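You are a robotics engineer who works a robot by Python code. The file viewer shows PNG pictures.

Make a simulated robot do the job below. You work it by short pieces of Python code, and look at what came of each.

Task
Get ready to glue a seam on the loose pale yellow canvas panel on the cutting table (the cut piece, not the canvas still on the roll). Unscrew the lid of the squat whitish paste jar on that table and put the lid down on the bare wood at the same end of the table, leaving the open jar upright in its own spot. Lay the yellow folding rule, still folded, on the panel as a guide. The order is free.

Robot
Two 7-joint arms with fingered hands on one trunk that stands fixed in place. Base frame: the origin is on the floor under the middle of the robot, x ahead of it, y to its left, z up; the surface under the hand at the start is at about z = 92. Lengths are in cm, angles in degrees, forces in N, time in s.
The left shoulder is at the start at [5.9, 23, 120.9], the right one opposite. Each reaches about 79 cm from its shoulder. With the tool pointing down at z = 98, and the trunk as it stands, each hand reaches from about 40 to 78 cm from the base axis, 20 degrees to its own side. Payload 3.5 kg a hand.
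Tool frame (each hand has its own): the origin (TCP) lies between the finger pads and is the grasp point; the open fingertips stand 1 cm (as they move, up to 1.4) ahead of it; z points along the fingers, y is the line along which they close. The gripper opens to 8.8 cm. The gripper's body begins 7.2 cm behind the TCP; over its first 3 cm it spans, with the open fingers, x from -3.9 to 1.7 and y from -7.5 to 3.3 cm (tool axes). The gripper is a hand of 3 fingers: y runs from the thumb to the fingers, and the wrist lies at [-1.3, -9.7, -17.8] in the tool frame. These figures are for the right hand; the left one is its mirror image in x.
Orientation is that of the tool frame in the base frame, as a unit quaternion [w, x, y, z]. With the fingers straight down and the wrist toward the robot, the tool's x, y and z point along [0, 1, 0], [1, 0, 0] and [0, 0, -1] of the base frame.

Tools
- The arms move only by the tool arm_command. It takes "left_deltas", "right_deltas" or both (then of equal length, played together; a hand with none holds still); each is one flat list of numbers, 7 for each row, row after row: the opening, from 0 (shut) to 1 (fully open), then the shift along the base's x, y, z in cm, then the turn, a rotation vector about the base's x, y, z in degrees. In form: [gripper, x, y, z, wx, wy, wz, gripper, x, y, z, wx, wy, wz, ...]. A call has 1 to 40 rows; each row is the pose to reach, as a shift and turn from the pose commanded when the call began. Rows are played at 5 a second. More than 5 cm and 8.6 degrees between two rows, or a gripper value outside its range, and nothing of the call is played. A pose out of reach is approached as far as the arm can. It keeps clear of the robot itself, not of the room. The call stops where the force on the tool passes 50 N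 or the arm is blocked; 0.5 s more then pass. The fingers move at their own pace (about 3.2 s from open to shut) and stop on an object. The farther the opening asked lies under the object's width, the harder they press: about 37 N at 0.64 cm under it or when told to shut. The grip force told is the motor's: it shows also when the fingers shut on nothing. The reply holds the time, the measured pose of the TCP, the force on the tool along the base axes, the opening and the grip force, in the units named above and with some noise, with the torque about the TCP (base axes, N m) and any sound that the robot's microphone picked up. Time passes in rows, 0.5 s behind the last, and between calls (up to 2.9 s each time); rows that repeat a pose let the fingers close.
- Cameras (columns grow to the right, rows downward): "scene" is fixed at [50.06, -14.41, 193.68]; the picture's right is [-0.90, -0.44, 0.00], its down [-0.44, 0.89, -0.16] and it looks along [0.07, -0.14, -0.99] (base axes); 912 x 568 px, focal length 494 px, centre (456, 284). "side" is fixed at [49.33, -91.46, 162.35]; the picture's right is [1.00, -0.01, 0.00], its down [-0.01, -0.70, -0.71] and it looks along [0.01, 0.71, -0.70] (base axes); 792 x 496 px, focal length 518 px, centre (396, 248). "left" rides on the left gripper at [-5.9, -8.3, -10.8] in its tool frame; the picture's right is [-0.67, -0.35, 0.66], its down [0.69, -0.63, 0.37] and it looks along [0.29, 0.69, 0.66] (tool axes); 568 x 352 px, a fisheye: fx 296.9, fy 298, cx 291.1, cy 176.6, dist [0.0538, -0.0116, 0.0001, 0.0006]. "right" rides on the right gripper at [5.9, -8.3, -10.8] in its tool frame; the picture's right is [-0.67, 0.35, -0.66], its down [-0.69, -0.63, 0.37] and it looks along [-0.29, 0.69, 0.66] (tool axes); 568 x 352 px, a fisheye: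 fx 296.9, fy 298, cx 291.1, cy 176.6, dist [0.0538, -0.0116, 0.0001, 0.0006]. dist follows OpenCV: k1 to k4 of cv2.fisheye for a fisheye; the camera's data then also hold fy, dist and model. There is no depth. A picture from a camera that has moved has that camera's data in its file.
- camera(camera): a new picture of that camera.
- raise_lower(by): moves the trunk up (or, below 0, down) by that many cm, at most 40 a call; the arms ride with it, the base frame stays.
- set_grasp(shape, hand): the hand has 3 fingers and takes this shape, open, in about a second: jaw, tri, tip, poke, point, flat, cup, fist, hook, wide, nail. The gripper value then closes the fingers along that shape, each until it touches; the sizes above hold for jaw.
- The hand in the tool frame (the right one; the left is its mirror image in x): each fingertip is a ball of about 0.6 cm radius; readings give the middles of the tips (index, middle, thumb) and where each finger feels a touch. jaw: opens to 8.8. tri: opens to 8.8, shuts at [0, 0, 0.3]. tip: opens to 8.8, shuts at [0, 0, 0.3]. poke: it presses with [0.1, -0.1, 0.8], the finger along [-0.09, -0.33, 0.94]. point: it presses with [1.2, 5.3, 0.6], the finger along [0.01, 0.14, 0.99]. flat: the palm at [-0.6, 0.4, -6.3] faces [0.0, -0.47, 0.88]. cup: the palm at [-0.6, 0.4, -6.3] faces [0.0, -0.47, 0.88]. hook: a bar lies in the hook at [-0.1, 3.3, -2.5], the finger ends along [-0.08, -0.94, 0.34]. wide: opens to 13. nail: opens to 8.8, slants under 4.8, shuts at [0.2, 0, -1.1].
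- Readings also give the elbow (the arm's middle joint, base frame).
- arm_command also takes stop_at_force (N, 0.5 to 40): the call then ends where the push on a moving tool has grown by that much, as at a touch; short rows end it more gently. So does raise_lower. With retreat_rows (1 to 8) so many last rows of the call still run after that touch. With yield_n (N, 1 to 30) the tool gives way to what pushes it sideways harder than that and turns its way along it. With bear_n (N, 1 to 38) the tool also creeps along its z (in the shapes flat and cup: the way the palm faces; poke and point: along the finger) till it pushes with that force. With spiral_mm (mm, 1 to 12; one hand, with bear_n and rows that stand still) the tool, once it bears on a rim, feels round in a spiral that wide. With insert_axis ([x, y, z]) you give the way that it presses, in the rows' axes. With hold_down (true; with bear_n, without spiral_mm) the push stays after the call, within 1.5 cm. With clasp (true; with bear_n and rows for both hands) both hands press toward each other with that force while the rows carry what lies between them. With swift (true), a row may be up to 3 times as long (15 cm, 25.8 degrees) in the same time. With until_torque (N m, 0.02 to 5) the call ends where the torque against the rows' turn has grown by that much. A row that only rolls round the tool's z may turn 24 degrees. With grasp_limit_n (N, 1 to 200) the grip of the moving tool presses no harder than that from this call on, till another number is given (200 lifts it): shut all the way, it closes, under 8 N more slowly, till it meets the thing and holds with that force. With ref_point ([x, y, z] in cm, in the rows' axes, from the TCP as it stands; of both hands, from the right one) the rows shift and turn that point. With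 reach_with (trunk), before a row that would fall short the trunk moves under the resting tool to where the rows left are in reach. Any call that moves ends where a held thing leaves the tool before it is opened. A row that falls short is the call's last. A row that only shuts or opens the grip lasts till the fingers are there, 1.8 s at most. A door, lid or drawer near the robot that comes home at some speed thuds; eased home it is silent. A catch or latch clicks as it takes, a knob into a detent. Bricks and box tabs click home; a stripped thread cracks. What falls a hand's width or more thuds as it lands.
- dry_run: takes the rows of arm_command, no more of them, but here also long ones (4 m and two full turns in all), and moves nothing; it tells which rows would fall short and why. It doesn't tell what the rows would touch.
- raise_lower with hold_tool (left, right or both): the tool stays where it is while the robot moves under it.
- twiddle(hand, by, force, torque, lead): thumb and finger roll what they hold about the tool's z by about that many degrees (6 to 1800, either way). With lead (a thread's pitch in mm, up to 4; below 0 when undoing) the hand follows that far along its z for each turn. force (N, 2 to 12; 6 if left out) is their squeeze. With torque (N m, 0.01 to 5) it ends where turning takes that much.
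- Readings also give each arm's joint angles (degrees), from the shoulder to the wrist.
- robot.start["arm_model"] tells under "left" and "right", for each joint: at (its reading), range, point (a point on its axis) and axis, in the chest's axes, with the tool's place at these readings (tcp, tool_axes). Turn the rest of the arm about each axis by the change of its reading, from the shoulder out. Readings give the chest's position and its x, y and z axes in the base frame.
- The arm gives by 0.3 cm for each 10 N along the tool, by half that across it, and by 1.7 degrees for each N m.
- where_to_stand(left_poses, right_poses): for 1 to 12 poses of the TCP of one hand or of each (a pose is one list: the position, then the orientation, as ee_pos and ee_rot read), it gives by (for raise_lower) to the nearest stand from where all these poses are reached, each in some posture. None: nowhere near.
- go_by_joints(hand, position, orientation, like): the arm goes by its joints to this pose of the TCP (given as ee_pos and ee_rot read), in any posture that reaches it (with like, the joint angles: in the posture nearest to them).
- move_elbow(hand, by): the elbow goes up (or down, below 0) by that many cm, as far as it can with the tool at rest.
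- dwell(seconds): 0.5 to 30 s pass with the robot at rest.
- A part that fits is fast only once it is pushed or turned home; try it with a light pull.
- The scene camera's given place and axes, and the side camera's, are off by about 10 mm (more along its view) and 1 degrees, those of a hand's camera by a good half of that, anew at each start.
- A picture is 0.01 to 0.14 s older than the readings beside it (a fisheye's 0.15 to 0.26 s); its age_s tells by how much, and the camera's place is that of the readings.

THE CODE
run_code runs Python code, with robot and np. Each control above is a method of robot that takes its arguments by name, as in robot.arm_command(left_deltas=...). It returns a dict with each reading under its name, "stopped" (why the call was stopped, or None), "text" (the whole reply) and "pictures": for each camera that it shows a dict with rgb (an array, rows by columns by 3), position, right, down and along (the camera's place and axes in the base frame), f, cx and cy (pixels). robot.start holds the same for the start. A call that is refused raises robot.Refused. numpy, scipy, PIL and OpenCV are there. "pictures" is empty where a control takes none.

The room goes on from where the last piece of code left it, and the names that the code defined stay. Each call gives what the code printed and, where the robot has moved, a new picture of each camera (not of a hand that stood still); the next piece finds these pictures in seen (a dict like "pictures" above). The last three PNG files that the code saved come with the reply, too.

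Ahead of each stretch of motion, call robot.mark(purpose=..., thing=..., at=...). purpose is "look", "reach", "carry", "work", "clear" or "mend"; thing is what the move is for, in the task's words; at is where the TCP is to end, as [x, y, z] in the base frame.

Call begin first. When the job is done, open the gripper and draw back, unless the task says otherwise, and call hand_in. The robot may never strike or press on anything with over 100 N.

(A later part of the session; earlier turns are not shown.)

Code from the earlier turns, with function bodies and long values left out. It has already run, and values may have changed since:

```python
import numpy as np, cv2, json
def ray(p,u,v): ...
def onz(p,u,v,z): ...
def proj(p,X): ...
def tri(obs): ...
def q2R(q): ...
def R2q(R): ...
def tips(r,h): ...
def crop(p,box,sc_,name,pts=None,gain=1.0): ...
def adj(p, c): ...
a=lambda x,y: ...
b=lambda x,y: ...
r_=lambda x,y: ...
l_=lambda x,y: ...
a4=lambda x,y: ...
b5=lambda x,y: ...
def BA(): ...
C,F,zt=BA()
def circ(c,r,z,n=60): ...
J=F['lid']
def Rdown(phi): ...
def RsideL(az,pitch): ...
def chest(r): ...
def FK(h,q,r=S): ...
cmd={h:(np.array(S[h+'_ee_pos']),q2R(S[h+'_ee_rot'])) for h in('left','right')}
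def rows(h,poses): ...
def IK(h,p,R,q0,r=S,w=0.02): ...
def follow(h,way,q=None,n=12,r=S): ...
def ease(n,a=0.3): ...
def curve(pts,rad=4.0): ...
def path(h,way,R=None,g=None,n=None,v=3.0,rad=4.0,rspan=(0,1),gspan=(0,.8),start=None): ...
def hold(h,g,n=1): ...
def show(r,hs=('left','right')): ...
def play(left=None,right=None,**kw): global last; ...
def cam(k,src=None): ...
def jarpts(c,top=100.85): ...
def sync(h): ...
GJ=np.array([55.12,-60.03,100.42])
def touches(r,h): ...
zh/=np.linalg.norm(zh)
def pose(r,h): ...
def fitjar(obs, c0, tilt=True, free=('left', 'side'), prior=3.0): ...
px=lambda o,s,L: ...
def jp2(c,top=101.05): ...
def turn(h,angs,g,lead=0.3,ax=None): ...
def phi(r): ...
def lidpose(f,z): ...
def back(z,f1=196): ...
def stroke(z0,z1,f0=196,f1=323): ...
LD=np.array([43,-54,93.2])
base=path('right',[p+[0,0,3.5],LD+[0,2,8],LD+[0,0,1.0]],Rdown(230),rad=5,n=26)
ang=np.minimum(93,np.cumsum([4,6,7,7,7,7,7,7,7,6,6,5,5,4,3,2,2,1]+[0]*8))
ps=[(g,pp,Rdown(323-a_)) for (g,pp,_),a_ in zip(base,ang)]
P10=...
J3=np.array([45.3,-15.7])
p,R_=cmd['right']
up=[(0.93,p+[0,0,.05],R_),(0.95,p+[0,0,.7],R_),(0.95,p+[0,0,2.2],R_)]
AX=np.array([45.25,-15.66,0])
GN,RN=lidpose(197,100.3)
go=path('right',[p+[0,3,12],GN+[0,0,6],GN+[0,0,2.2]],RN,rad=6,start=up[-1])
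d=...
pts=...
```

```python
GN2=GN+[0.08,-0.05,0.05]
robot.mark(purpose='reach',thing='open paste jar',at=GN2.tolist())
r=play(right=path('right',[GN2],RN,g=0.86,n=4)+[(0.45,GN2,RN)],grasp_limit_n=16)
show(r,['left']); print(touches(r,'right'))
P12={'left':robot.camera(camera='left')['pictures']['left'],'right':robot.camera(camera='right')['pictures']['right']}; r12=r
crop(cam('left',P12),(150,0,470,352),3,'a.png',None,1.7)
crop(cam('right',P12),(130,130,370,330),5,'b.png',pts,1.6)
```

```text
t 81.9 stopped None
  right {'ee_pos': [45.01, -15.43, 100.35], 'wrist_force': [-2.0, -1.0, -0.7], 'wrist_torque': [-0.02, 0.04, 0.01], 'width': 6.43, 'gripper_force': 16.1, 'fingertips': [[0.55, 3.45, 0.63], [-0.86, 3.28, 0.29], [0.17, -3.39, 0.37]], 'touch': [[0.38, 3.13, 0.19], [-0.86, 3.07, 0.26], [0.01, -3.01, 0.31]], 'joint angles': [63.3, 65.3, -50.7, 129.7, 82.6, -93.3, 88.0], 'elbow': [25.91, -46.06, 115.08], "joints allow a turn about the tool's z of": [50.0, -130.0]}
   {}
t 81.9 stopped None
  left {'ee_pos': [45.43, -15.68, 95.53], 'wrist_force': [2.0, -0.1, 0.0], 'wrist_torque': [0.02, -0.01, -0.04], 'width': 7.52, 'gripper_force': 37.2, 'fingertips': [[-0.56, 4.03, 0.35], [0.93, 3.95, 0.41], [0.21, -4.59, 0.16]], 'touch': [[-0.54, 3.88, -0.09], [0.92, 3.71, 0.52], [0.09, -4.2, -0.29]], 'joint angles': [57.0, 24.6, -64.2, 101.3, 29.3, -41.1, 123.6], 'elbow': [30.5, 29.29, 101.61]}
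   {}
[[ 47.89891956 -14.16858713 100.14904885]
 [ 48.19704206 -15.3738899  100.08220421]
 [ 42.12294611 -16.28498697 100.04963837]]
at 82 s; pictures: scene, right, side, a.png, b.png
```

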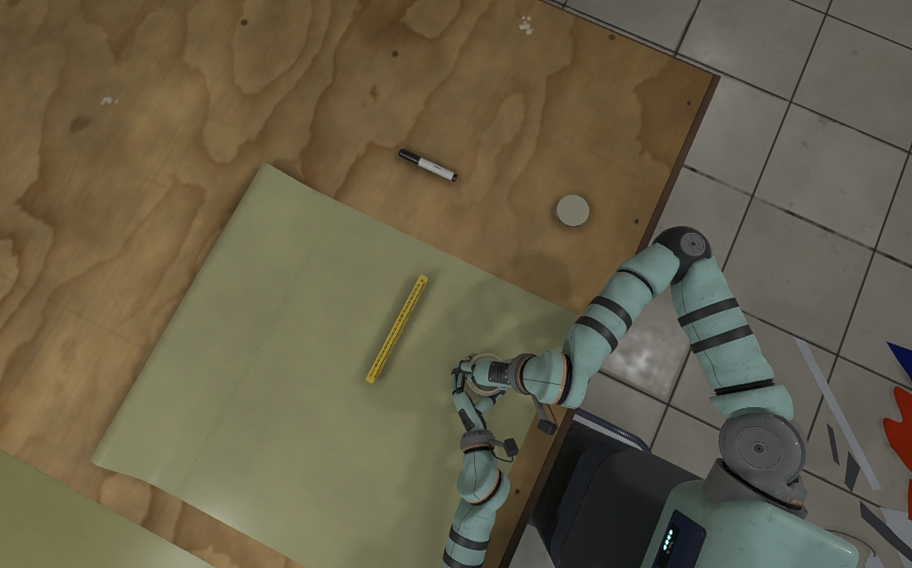

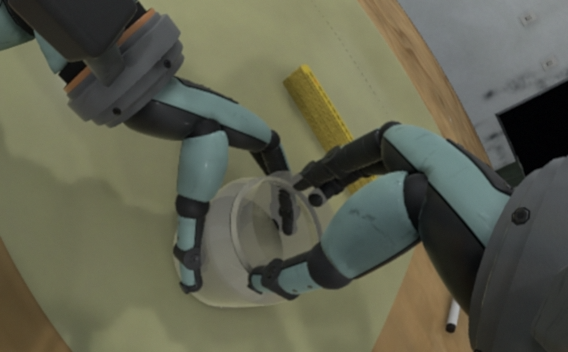

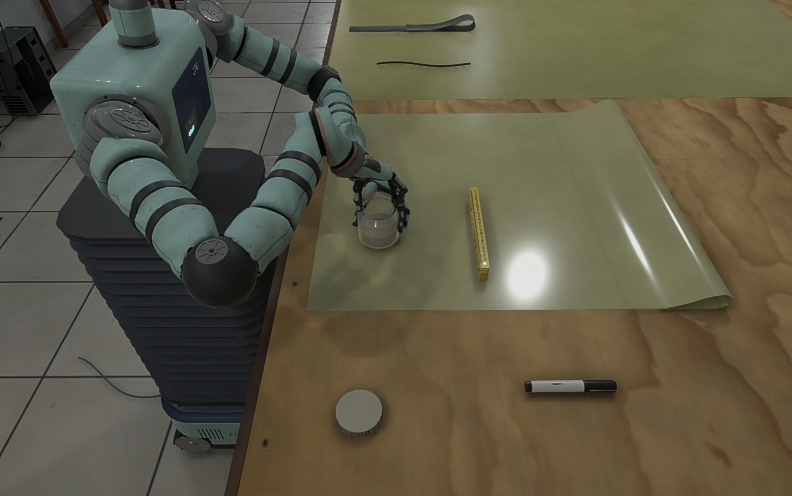

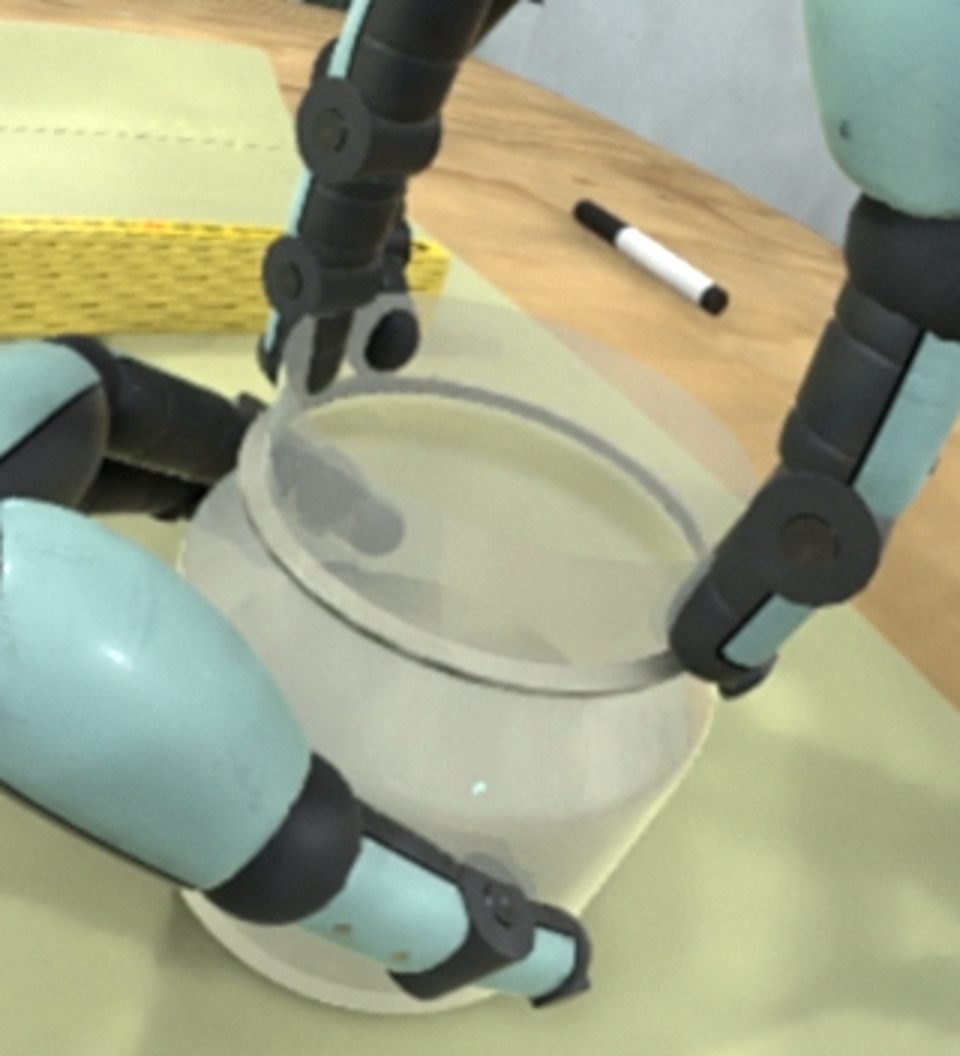

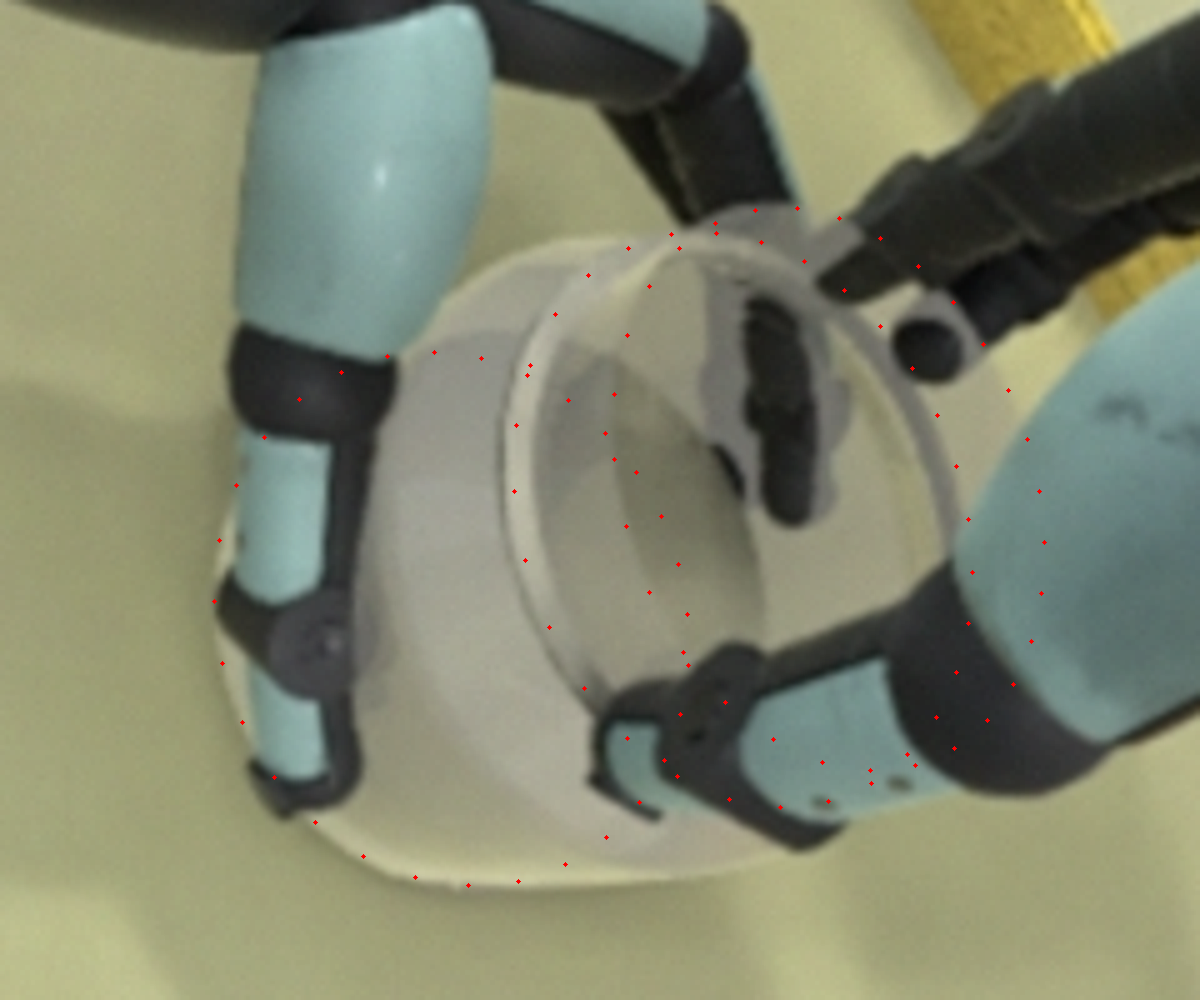

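```python
p,R_=cmd['left']; EL=p-17*zh+[0,0,10]
op=[(0.85,p,R_)]
pl=op+path('left',[p-8*zh+[0,0,1],EL],g=0.9,start=op[-1],rad=5)
d=robot.dry_run(left_deltas=rows('left',pl))['text']; print(d)
if d.startswith('every row'):
    robot.mark(purpose='clear',thing='body of the paste jar',at=EL.tolist())
    r=play(left=pl); show(r,['right'])
    sync('right'); p,R_=cmd['right']
    off=(AX+[0,0,p[2]]-p)@R_; HJ=np.array([J[0],J[1],100.1])-Rdown(180)@off; print(off,HJ)
    robot.mark(purpose='carry',thing='open paste jar, back to its own spot',at=HJ.tolist())
    r=play(right=[(0.45,p+[0,0,d_],R_) for d_ in(.3,.9,1.6,2.0)])
```

```text
every row is in reach
left fingertips at the last pose, as now bent (base frame): [[51.6, 0.0, 105.7], [51.7, 0.6, 104.5], [43.1, 1.7, 105.1]]
t 85.4 stopped None
  left {'ee_pos': [47.72, 1.03, 105.47], 'wrist_force': [-0.2, 0.4, 0.4], 'wrist_torque': [-0.02, 0.02, -0.02], 'width': 11.64, 'gripper_force': 0.0, 'fingertips': [[-0.56, 6.36, -0.76], [1.04, 6.4, -0.49], [0.0, -6.51, -0.66]], 'joint angles': [68.0, 62.3, -65.6, 119.1, 53.8, -25.8, 114.9], 'elbow': [27.71, 44.43, 115.08], "joints allow a turn about the tool's z of": [360.0, -110.0]}
   {}
t 85.4 stopped None
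  right {'ee_pos': [45.13, -15.54, 100.32], 'wrist_force': [0.4, -0.2, 0.3], 'wrist_torque': [0.01, -0.02, 0.0], 'width': 6.02, 'gripper_force': 15.9, 'fingertips': [[0.5, 3.45, 0.44], [-1.04, 3.35, 0.3], [0.01, -3.27, 0.3]], 'touch': [[0.43, 3.08, 0.53], [-0.91, 3.0, 0.24], [-0.08, -2.95, 0.29]], 'joint angles': [63.3, 65.3, -50.7, 129.7, 82.5, -93.3, 88.0], 'elbow': [25.91, -46.06, 115.08]}
   {}
[-1.49383654e-01  8.05264816e-02  9.84377016e-05] [ 54.96796946 -59.93818304 100.10009844]
t 87.1 stopped None
  right {'ee_pos': [45.2, -15.47, 102.34], 'wrist_force': [-0.6, -0.7, -3.2], 'wrist_torque': [-0.01, -0.01, -0.02], 'width': 6.08, 'gripper_force': 15.7, 'fingertips': [[0.5, 3.45, 0.44], [-0.89, 3.31, 0.27], [0.01, -3.27, 0.3]], 'touch': [[0.46, 3.11, 0.53], [-0.95, 2.97, 0.27], [-0.09, -2.97, 0.32]], 'joint angles': [66.1, 66.4, -49.8, 129.7, 86.7, -94.6, 88.4], 'elbow': [26.06, -45.85, 116.45], "joints allow a turn about the tool's z of": [60.0, -120.0]}
   {}
at 87 s; pictures: scene, right, left, side
```

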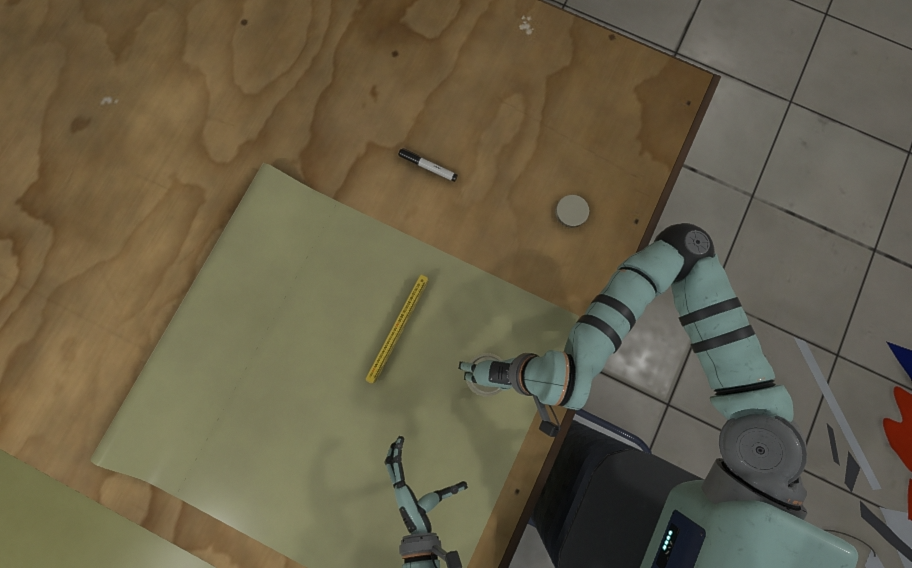

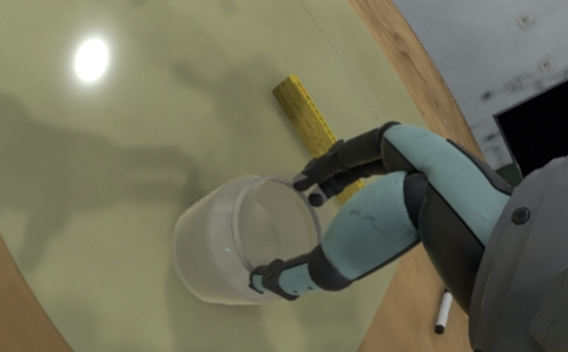

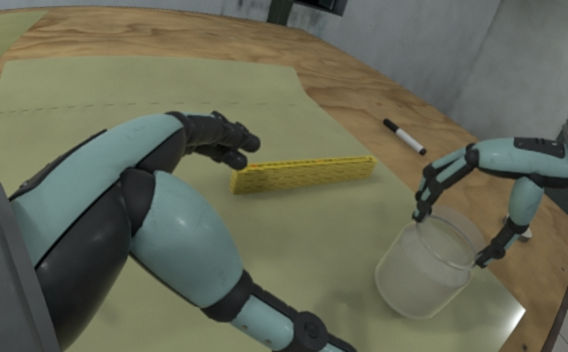

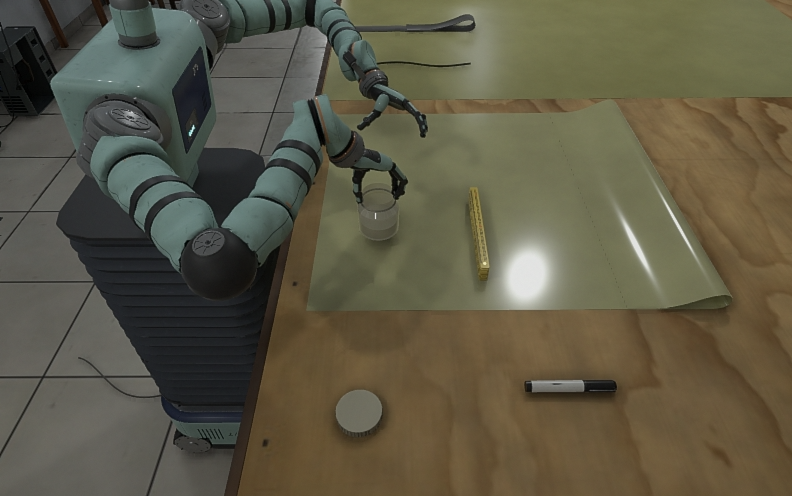

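```python
p,R_=cmd['right']
ps=path('right',[p+[1,-4,1.5],HJ+[0,0,3.8],HJ+[0,0,0.8]],Rdown(180),v=2.4,rad=4,rspan=(.1,.85))
d=robot.dry_run(right_deltas=rows('right',ps+[(.45,HJ-[0,0,.7],Rdown(180))]))['text']; print(d,len(ps))
if d.startswith('every row'):
    robot.mark(purpose='carry',thing='open paste jar, back to its own spot',at=HJ.tolist())
    r=play(right=ps)
    if not r['stopped'] and np.linalg.norm(cmd['right'][0]-ps[-1][1])<.1:
        r=play(right=[(0.45,HJ+[0,0,z],Rdown(180)) for z in (0.6,0.4,0.25,0.1,0,-.1,-.2,-.3,-.4,-.5,-.6,-.7)],stop_at_force=4.5)
```

```text
every row is in reach
right fingertips at the last pose, as now bent (base frame): [[58.4, -59.4, 98.9], [58.3, -60.8, 99.1], [51.7, -59.9, 99.1]] 29
t 93.9 stopped None
  right {'ee_pos': [54.91, -59.88, 100.97], 'wrist_force': [-0.3, 0.2, -3.2], 'wrist_torque': [0.0, 0.04, 0.03], 'width': 5.94, 'gripper_force': 16.6, 'fingertips': [[0.5, 3.45, 0.44], [-0.89, 3.31, 0.27], [0.01, -3.27, 0.3]], 'touch': [[0.42, 3.16, 0.5], [-0.77, 2.96, 0.31], [-0.08, -3.01, 0.33]], 'joint angles': [46.6, 80.8, -30.1, 58.1, 111.7, -69.7, 3.0], 'elbow': [17.82, -51.38, 116.81], "joints allow a turn about the tool's z of": [120.0, -30.0]}
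   {}
t 96.0 stopped stopped in row 8 (right hand): the force on the tool changed by as much as was asked; the commanded pose now lies on the row's line, as far along as the tool got
  right {'ee_pos': [54.98, -59.93, 100.24], 'wrist_force': [-0.2, 0.9, -1.2], 'wrist_torque': [0.01, 0.0, -0.01], 'width': 5.99, 'gripper_force': 15.7, 'fingertips': [[0.5, 3.45, 0.44], [-0.89, 3.31, 0.27], [0.1, -3.31, 0.37]], 'touch': [[0.43, 3.06, 0.54], [-0.77, 2.99, 0.3], [-0.02, -3.05, 0.35]], 'joint angles': [46.1, 80.2, -30.0, 57.7, 111.4, -69.0, 2.4], 'elbow': [18.06, -51.4, 116.79], "joints allow a turn about the tool's z of": [120.0, -30.0]}
   {'stopped in row 8 (right hand)': "the force on the tool changed by as much as was asked; the commanded pose now lies on the row's line, as far along as the tool got"}
at 96 s; pictures: scene, right, side
```

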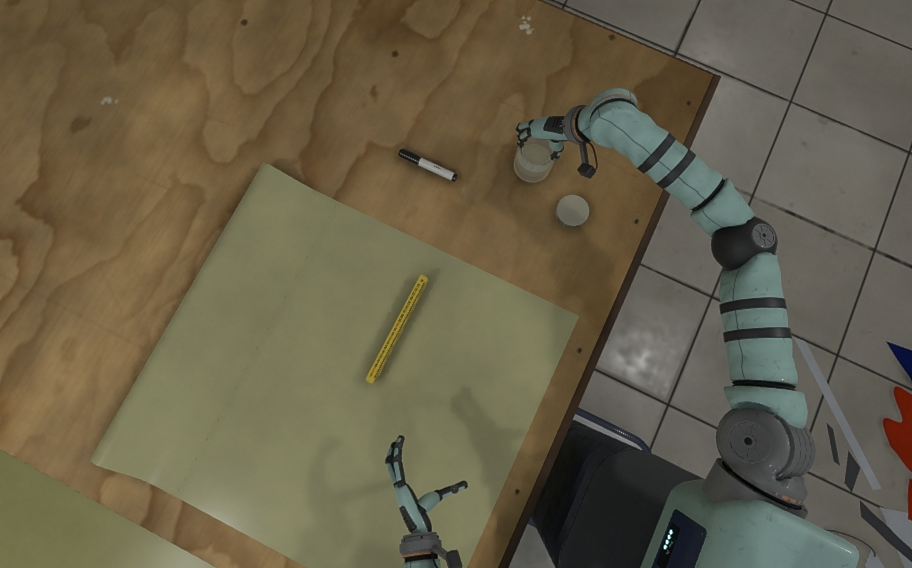

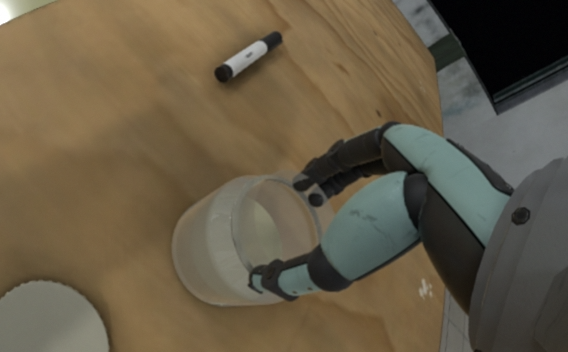

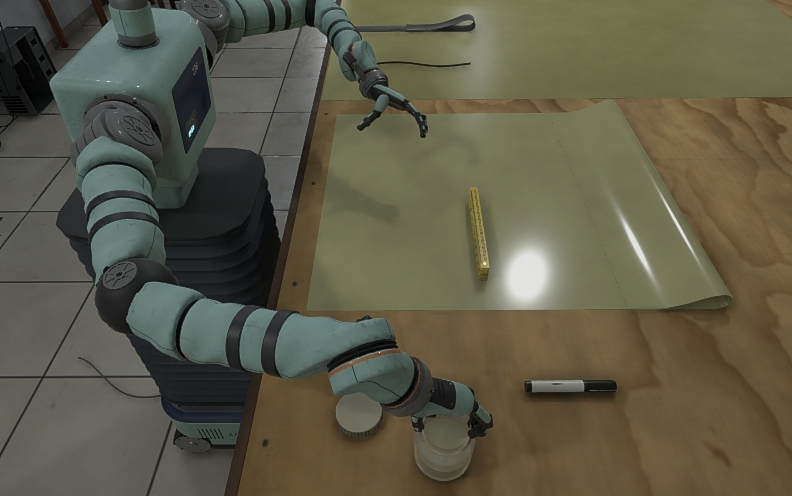

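```python
p,R_=cmd['right']; ER=np.array([42,-44,116.])
op=[(0.97,p-[0,0,.05],R_)]
ps=op+path('right',[p+[0,0,8],ER],Rdown(180),g=1.0,start=op[-1],rad=4)
d=robot.dry_run(right_deltas=rows('right',ps))['text']; print(d)
if d.startswith('every row'):
    robot.mark(purpose='clear',thing='open paste jar',at=ER.tolist())
    r=play(right=ps)
PE={k:robot.camera(camera=k)['pictures'][k] for k in('scene','side')}
pts=circ(J,4.0,zt+.3)[::2]
crop(cam('scene',PE),(340,110,640,400),4,'a.png',pts,1.5)
crop(cam('side',PE),(300,170,640,496),3,'b.png',pts,1.5)
```

```text
every row is in reach
right fingertips at the last pose, as now bent (base frame): [[45.4, -43.5, 115.4], [45.3, -44.9, 115.6], [38.7, -43.9, 115.6]]
t 101.6 stopped None
  right {'ee_pos': [41.95, -44.09, 116.01], 'wrist_force': [0.4, 0.8, 0.0], 'wrist_torque': [0.0, 0.02, 0.02], 'width': 8.15, 'gripper_force': 0.0, 'fingertips': [[0.52, 4.9, 0.26], [-0.96, 4.99, 0.34], [-0.06, -4.96, 0.03]], 'joint angles': [40.4, 126.6, -31.0, 112.5, 128.7, -56.6, 31.7], 'elbow': [3.38, -49.17, 134.78], "joints allow a turn about the tool's z of": [110.0, -50.0]}
   {}
at 103 s; pictures: scene, right, side, a.png, b.png
```

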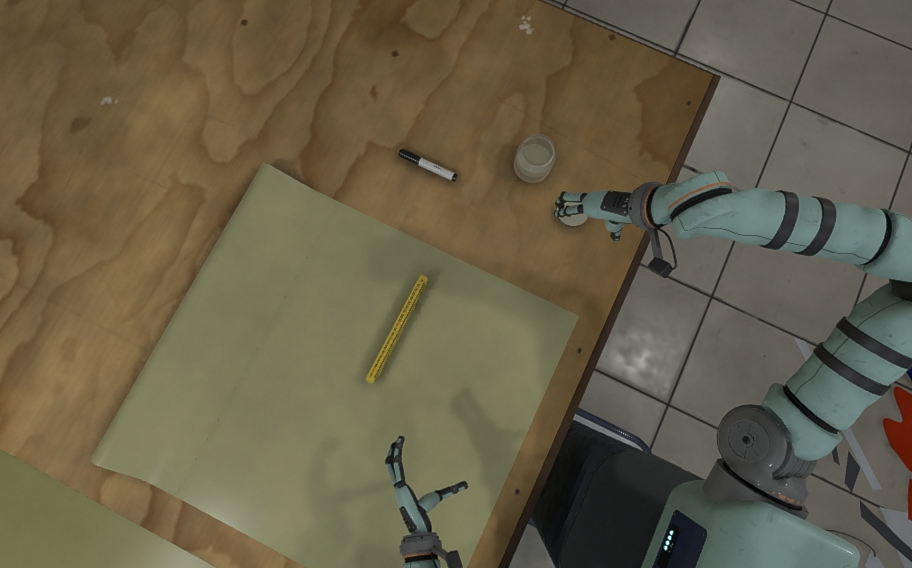

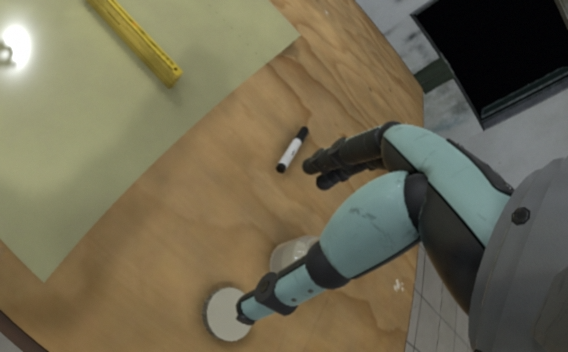

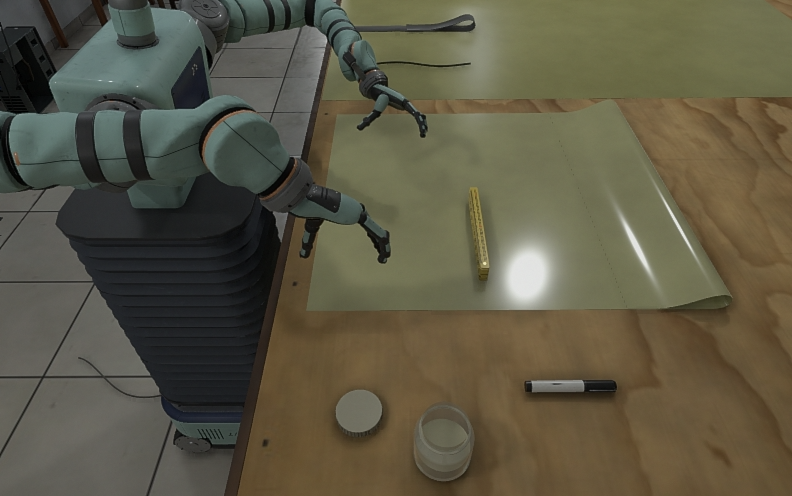

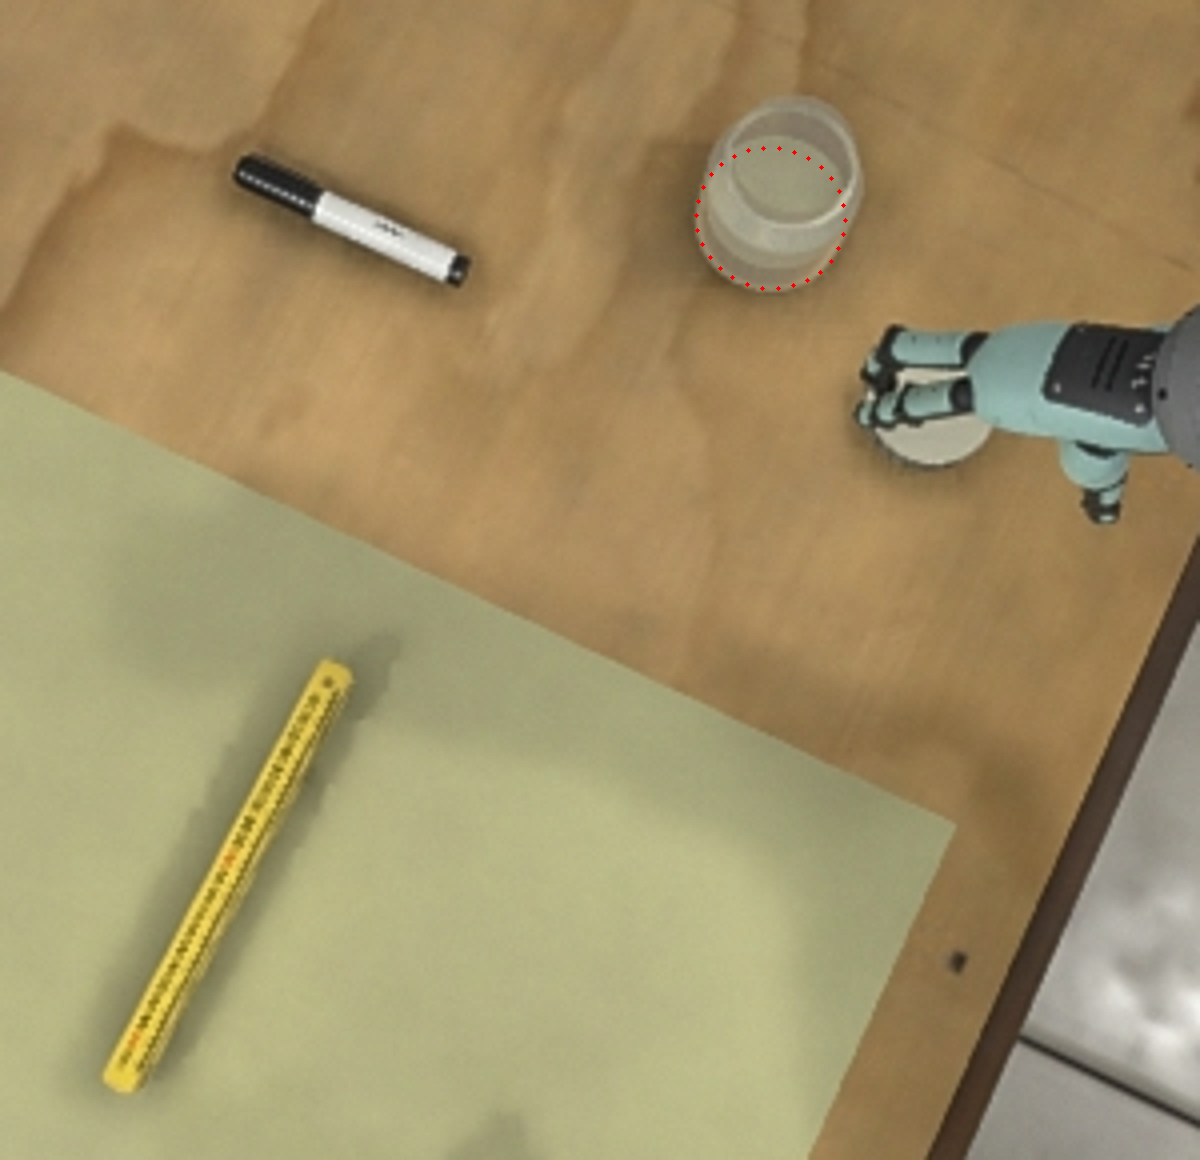

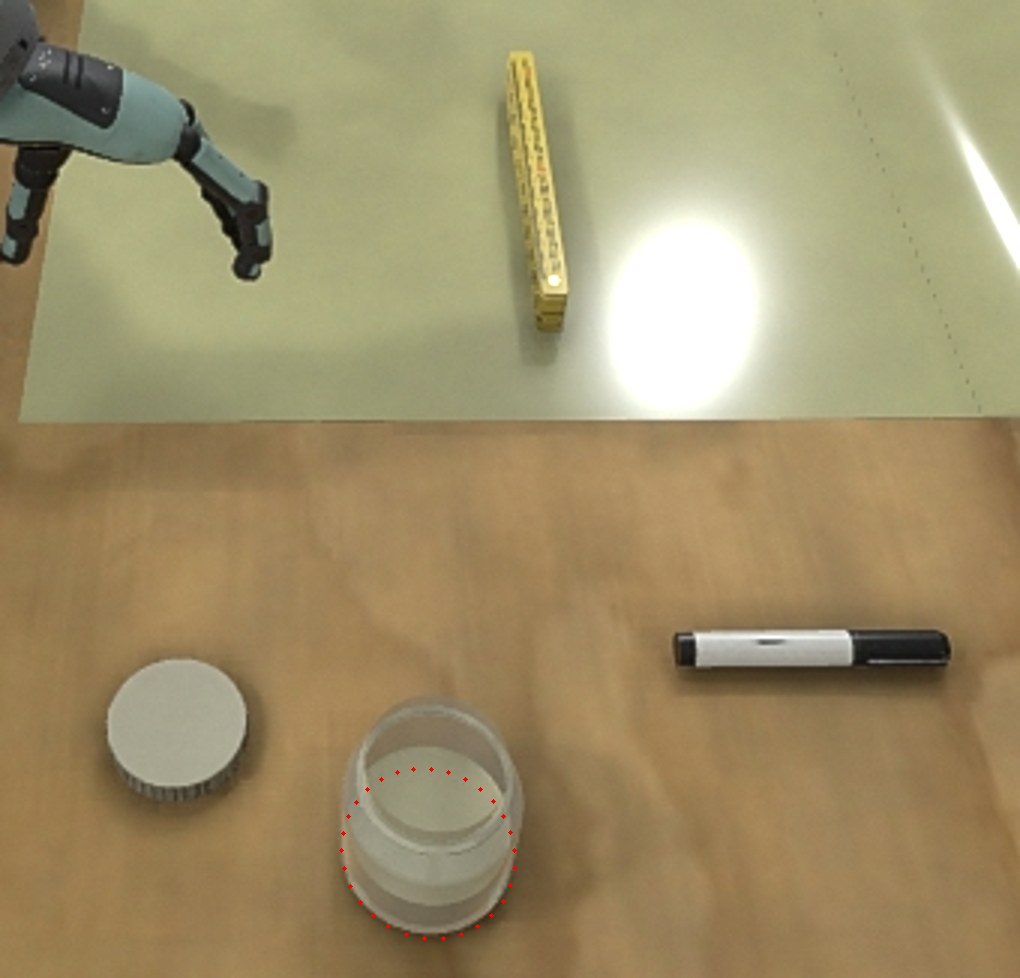

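Request:
hand_in()

```text
Handed in.
```

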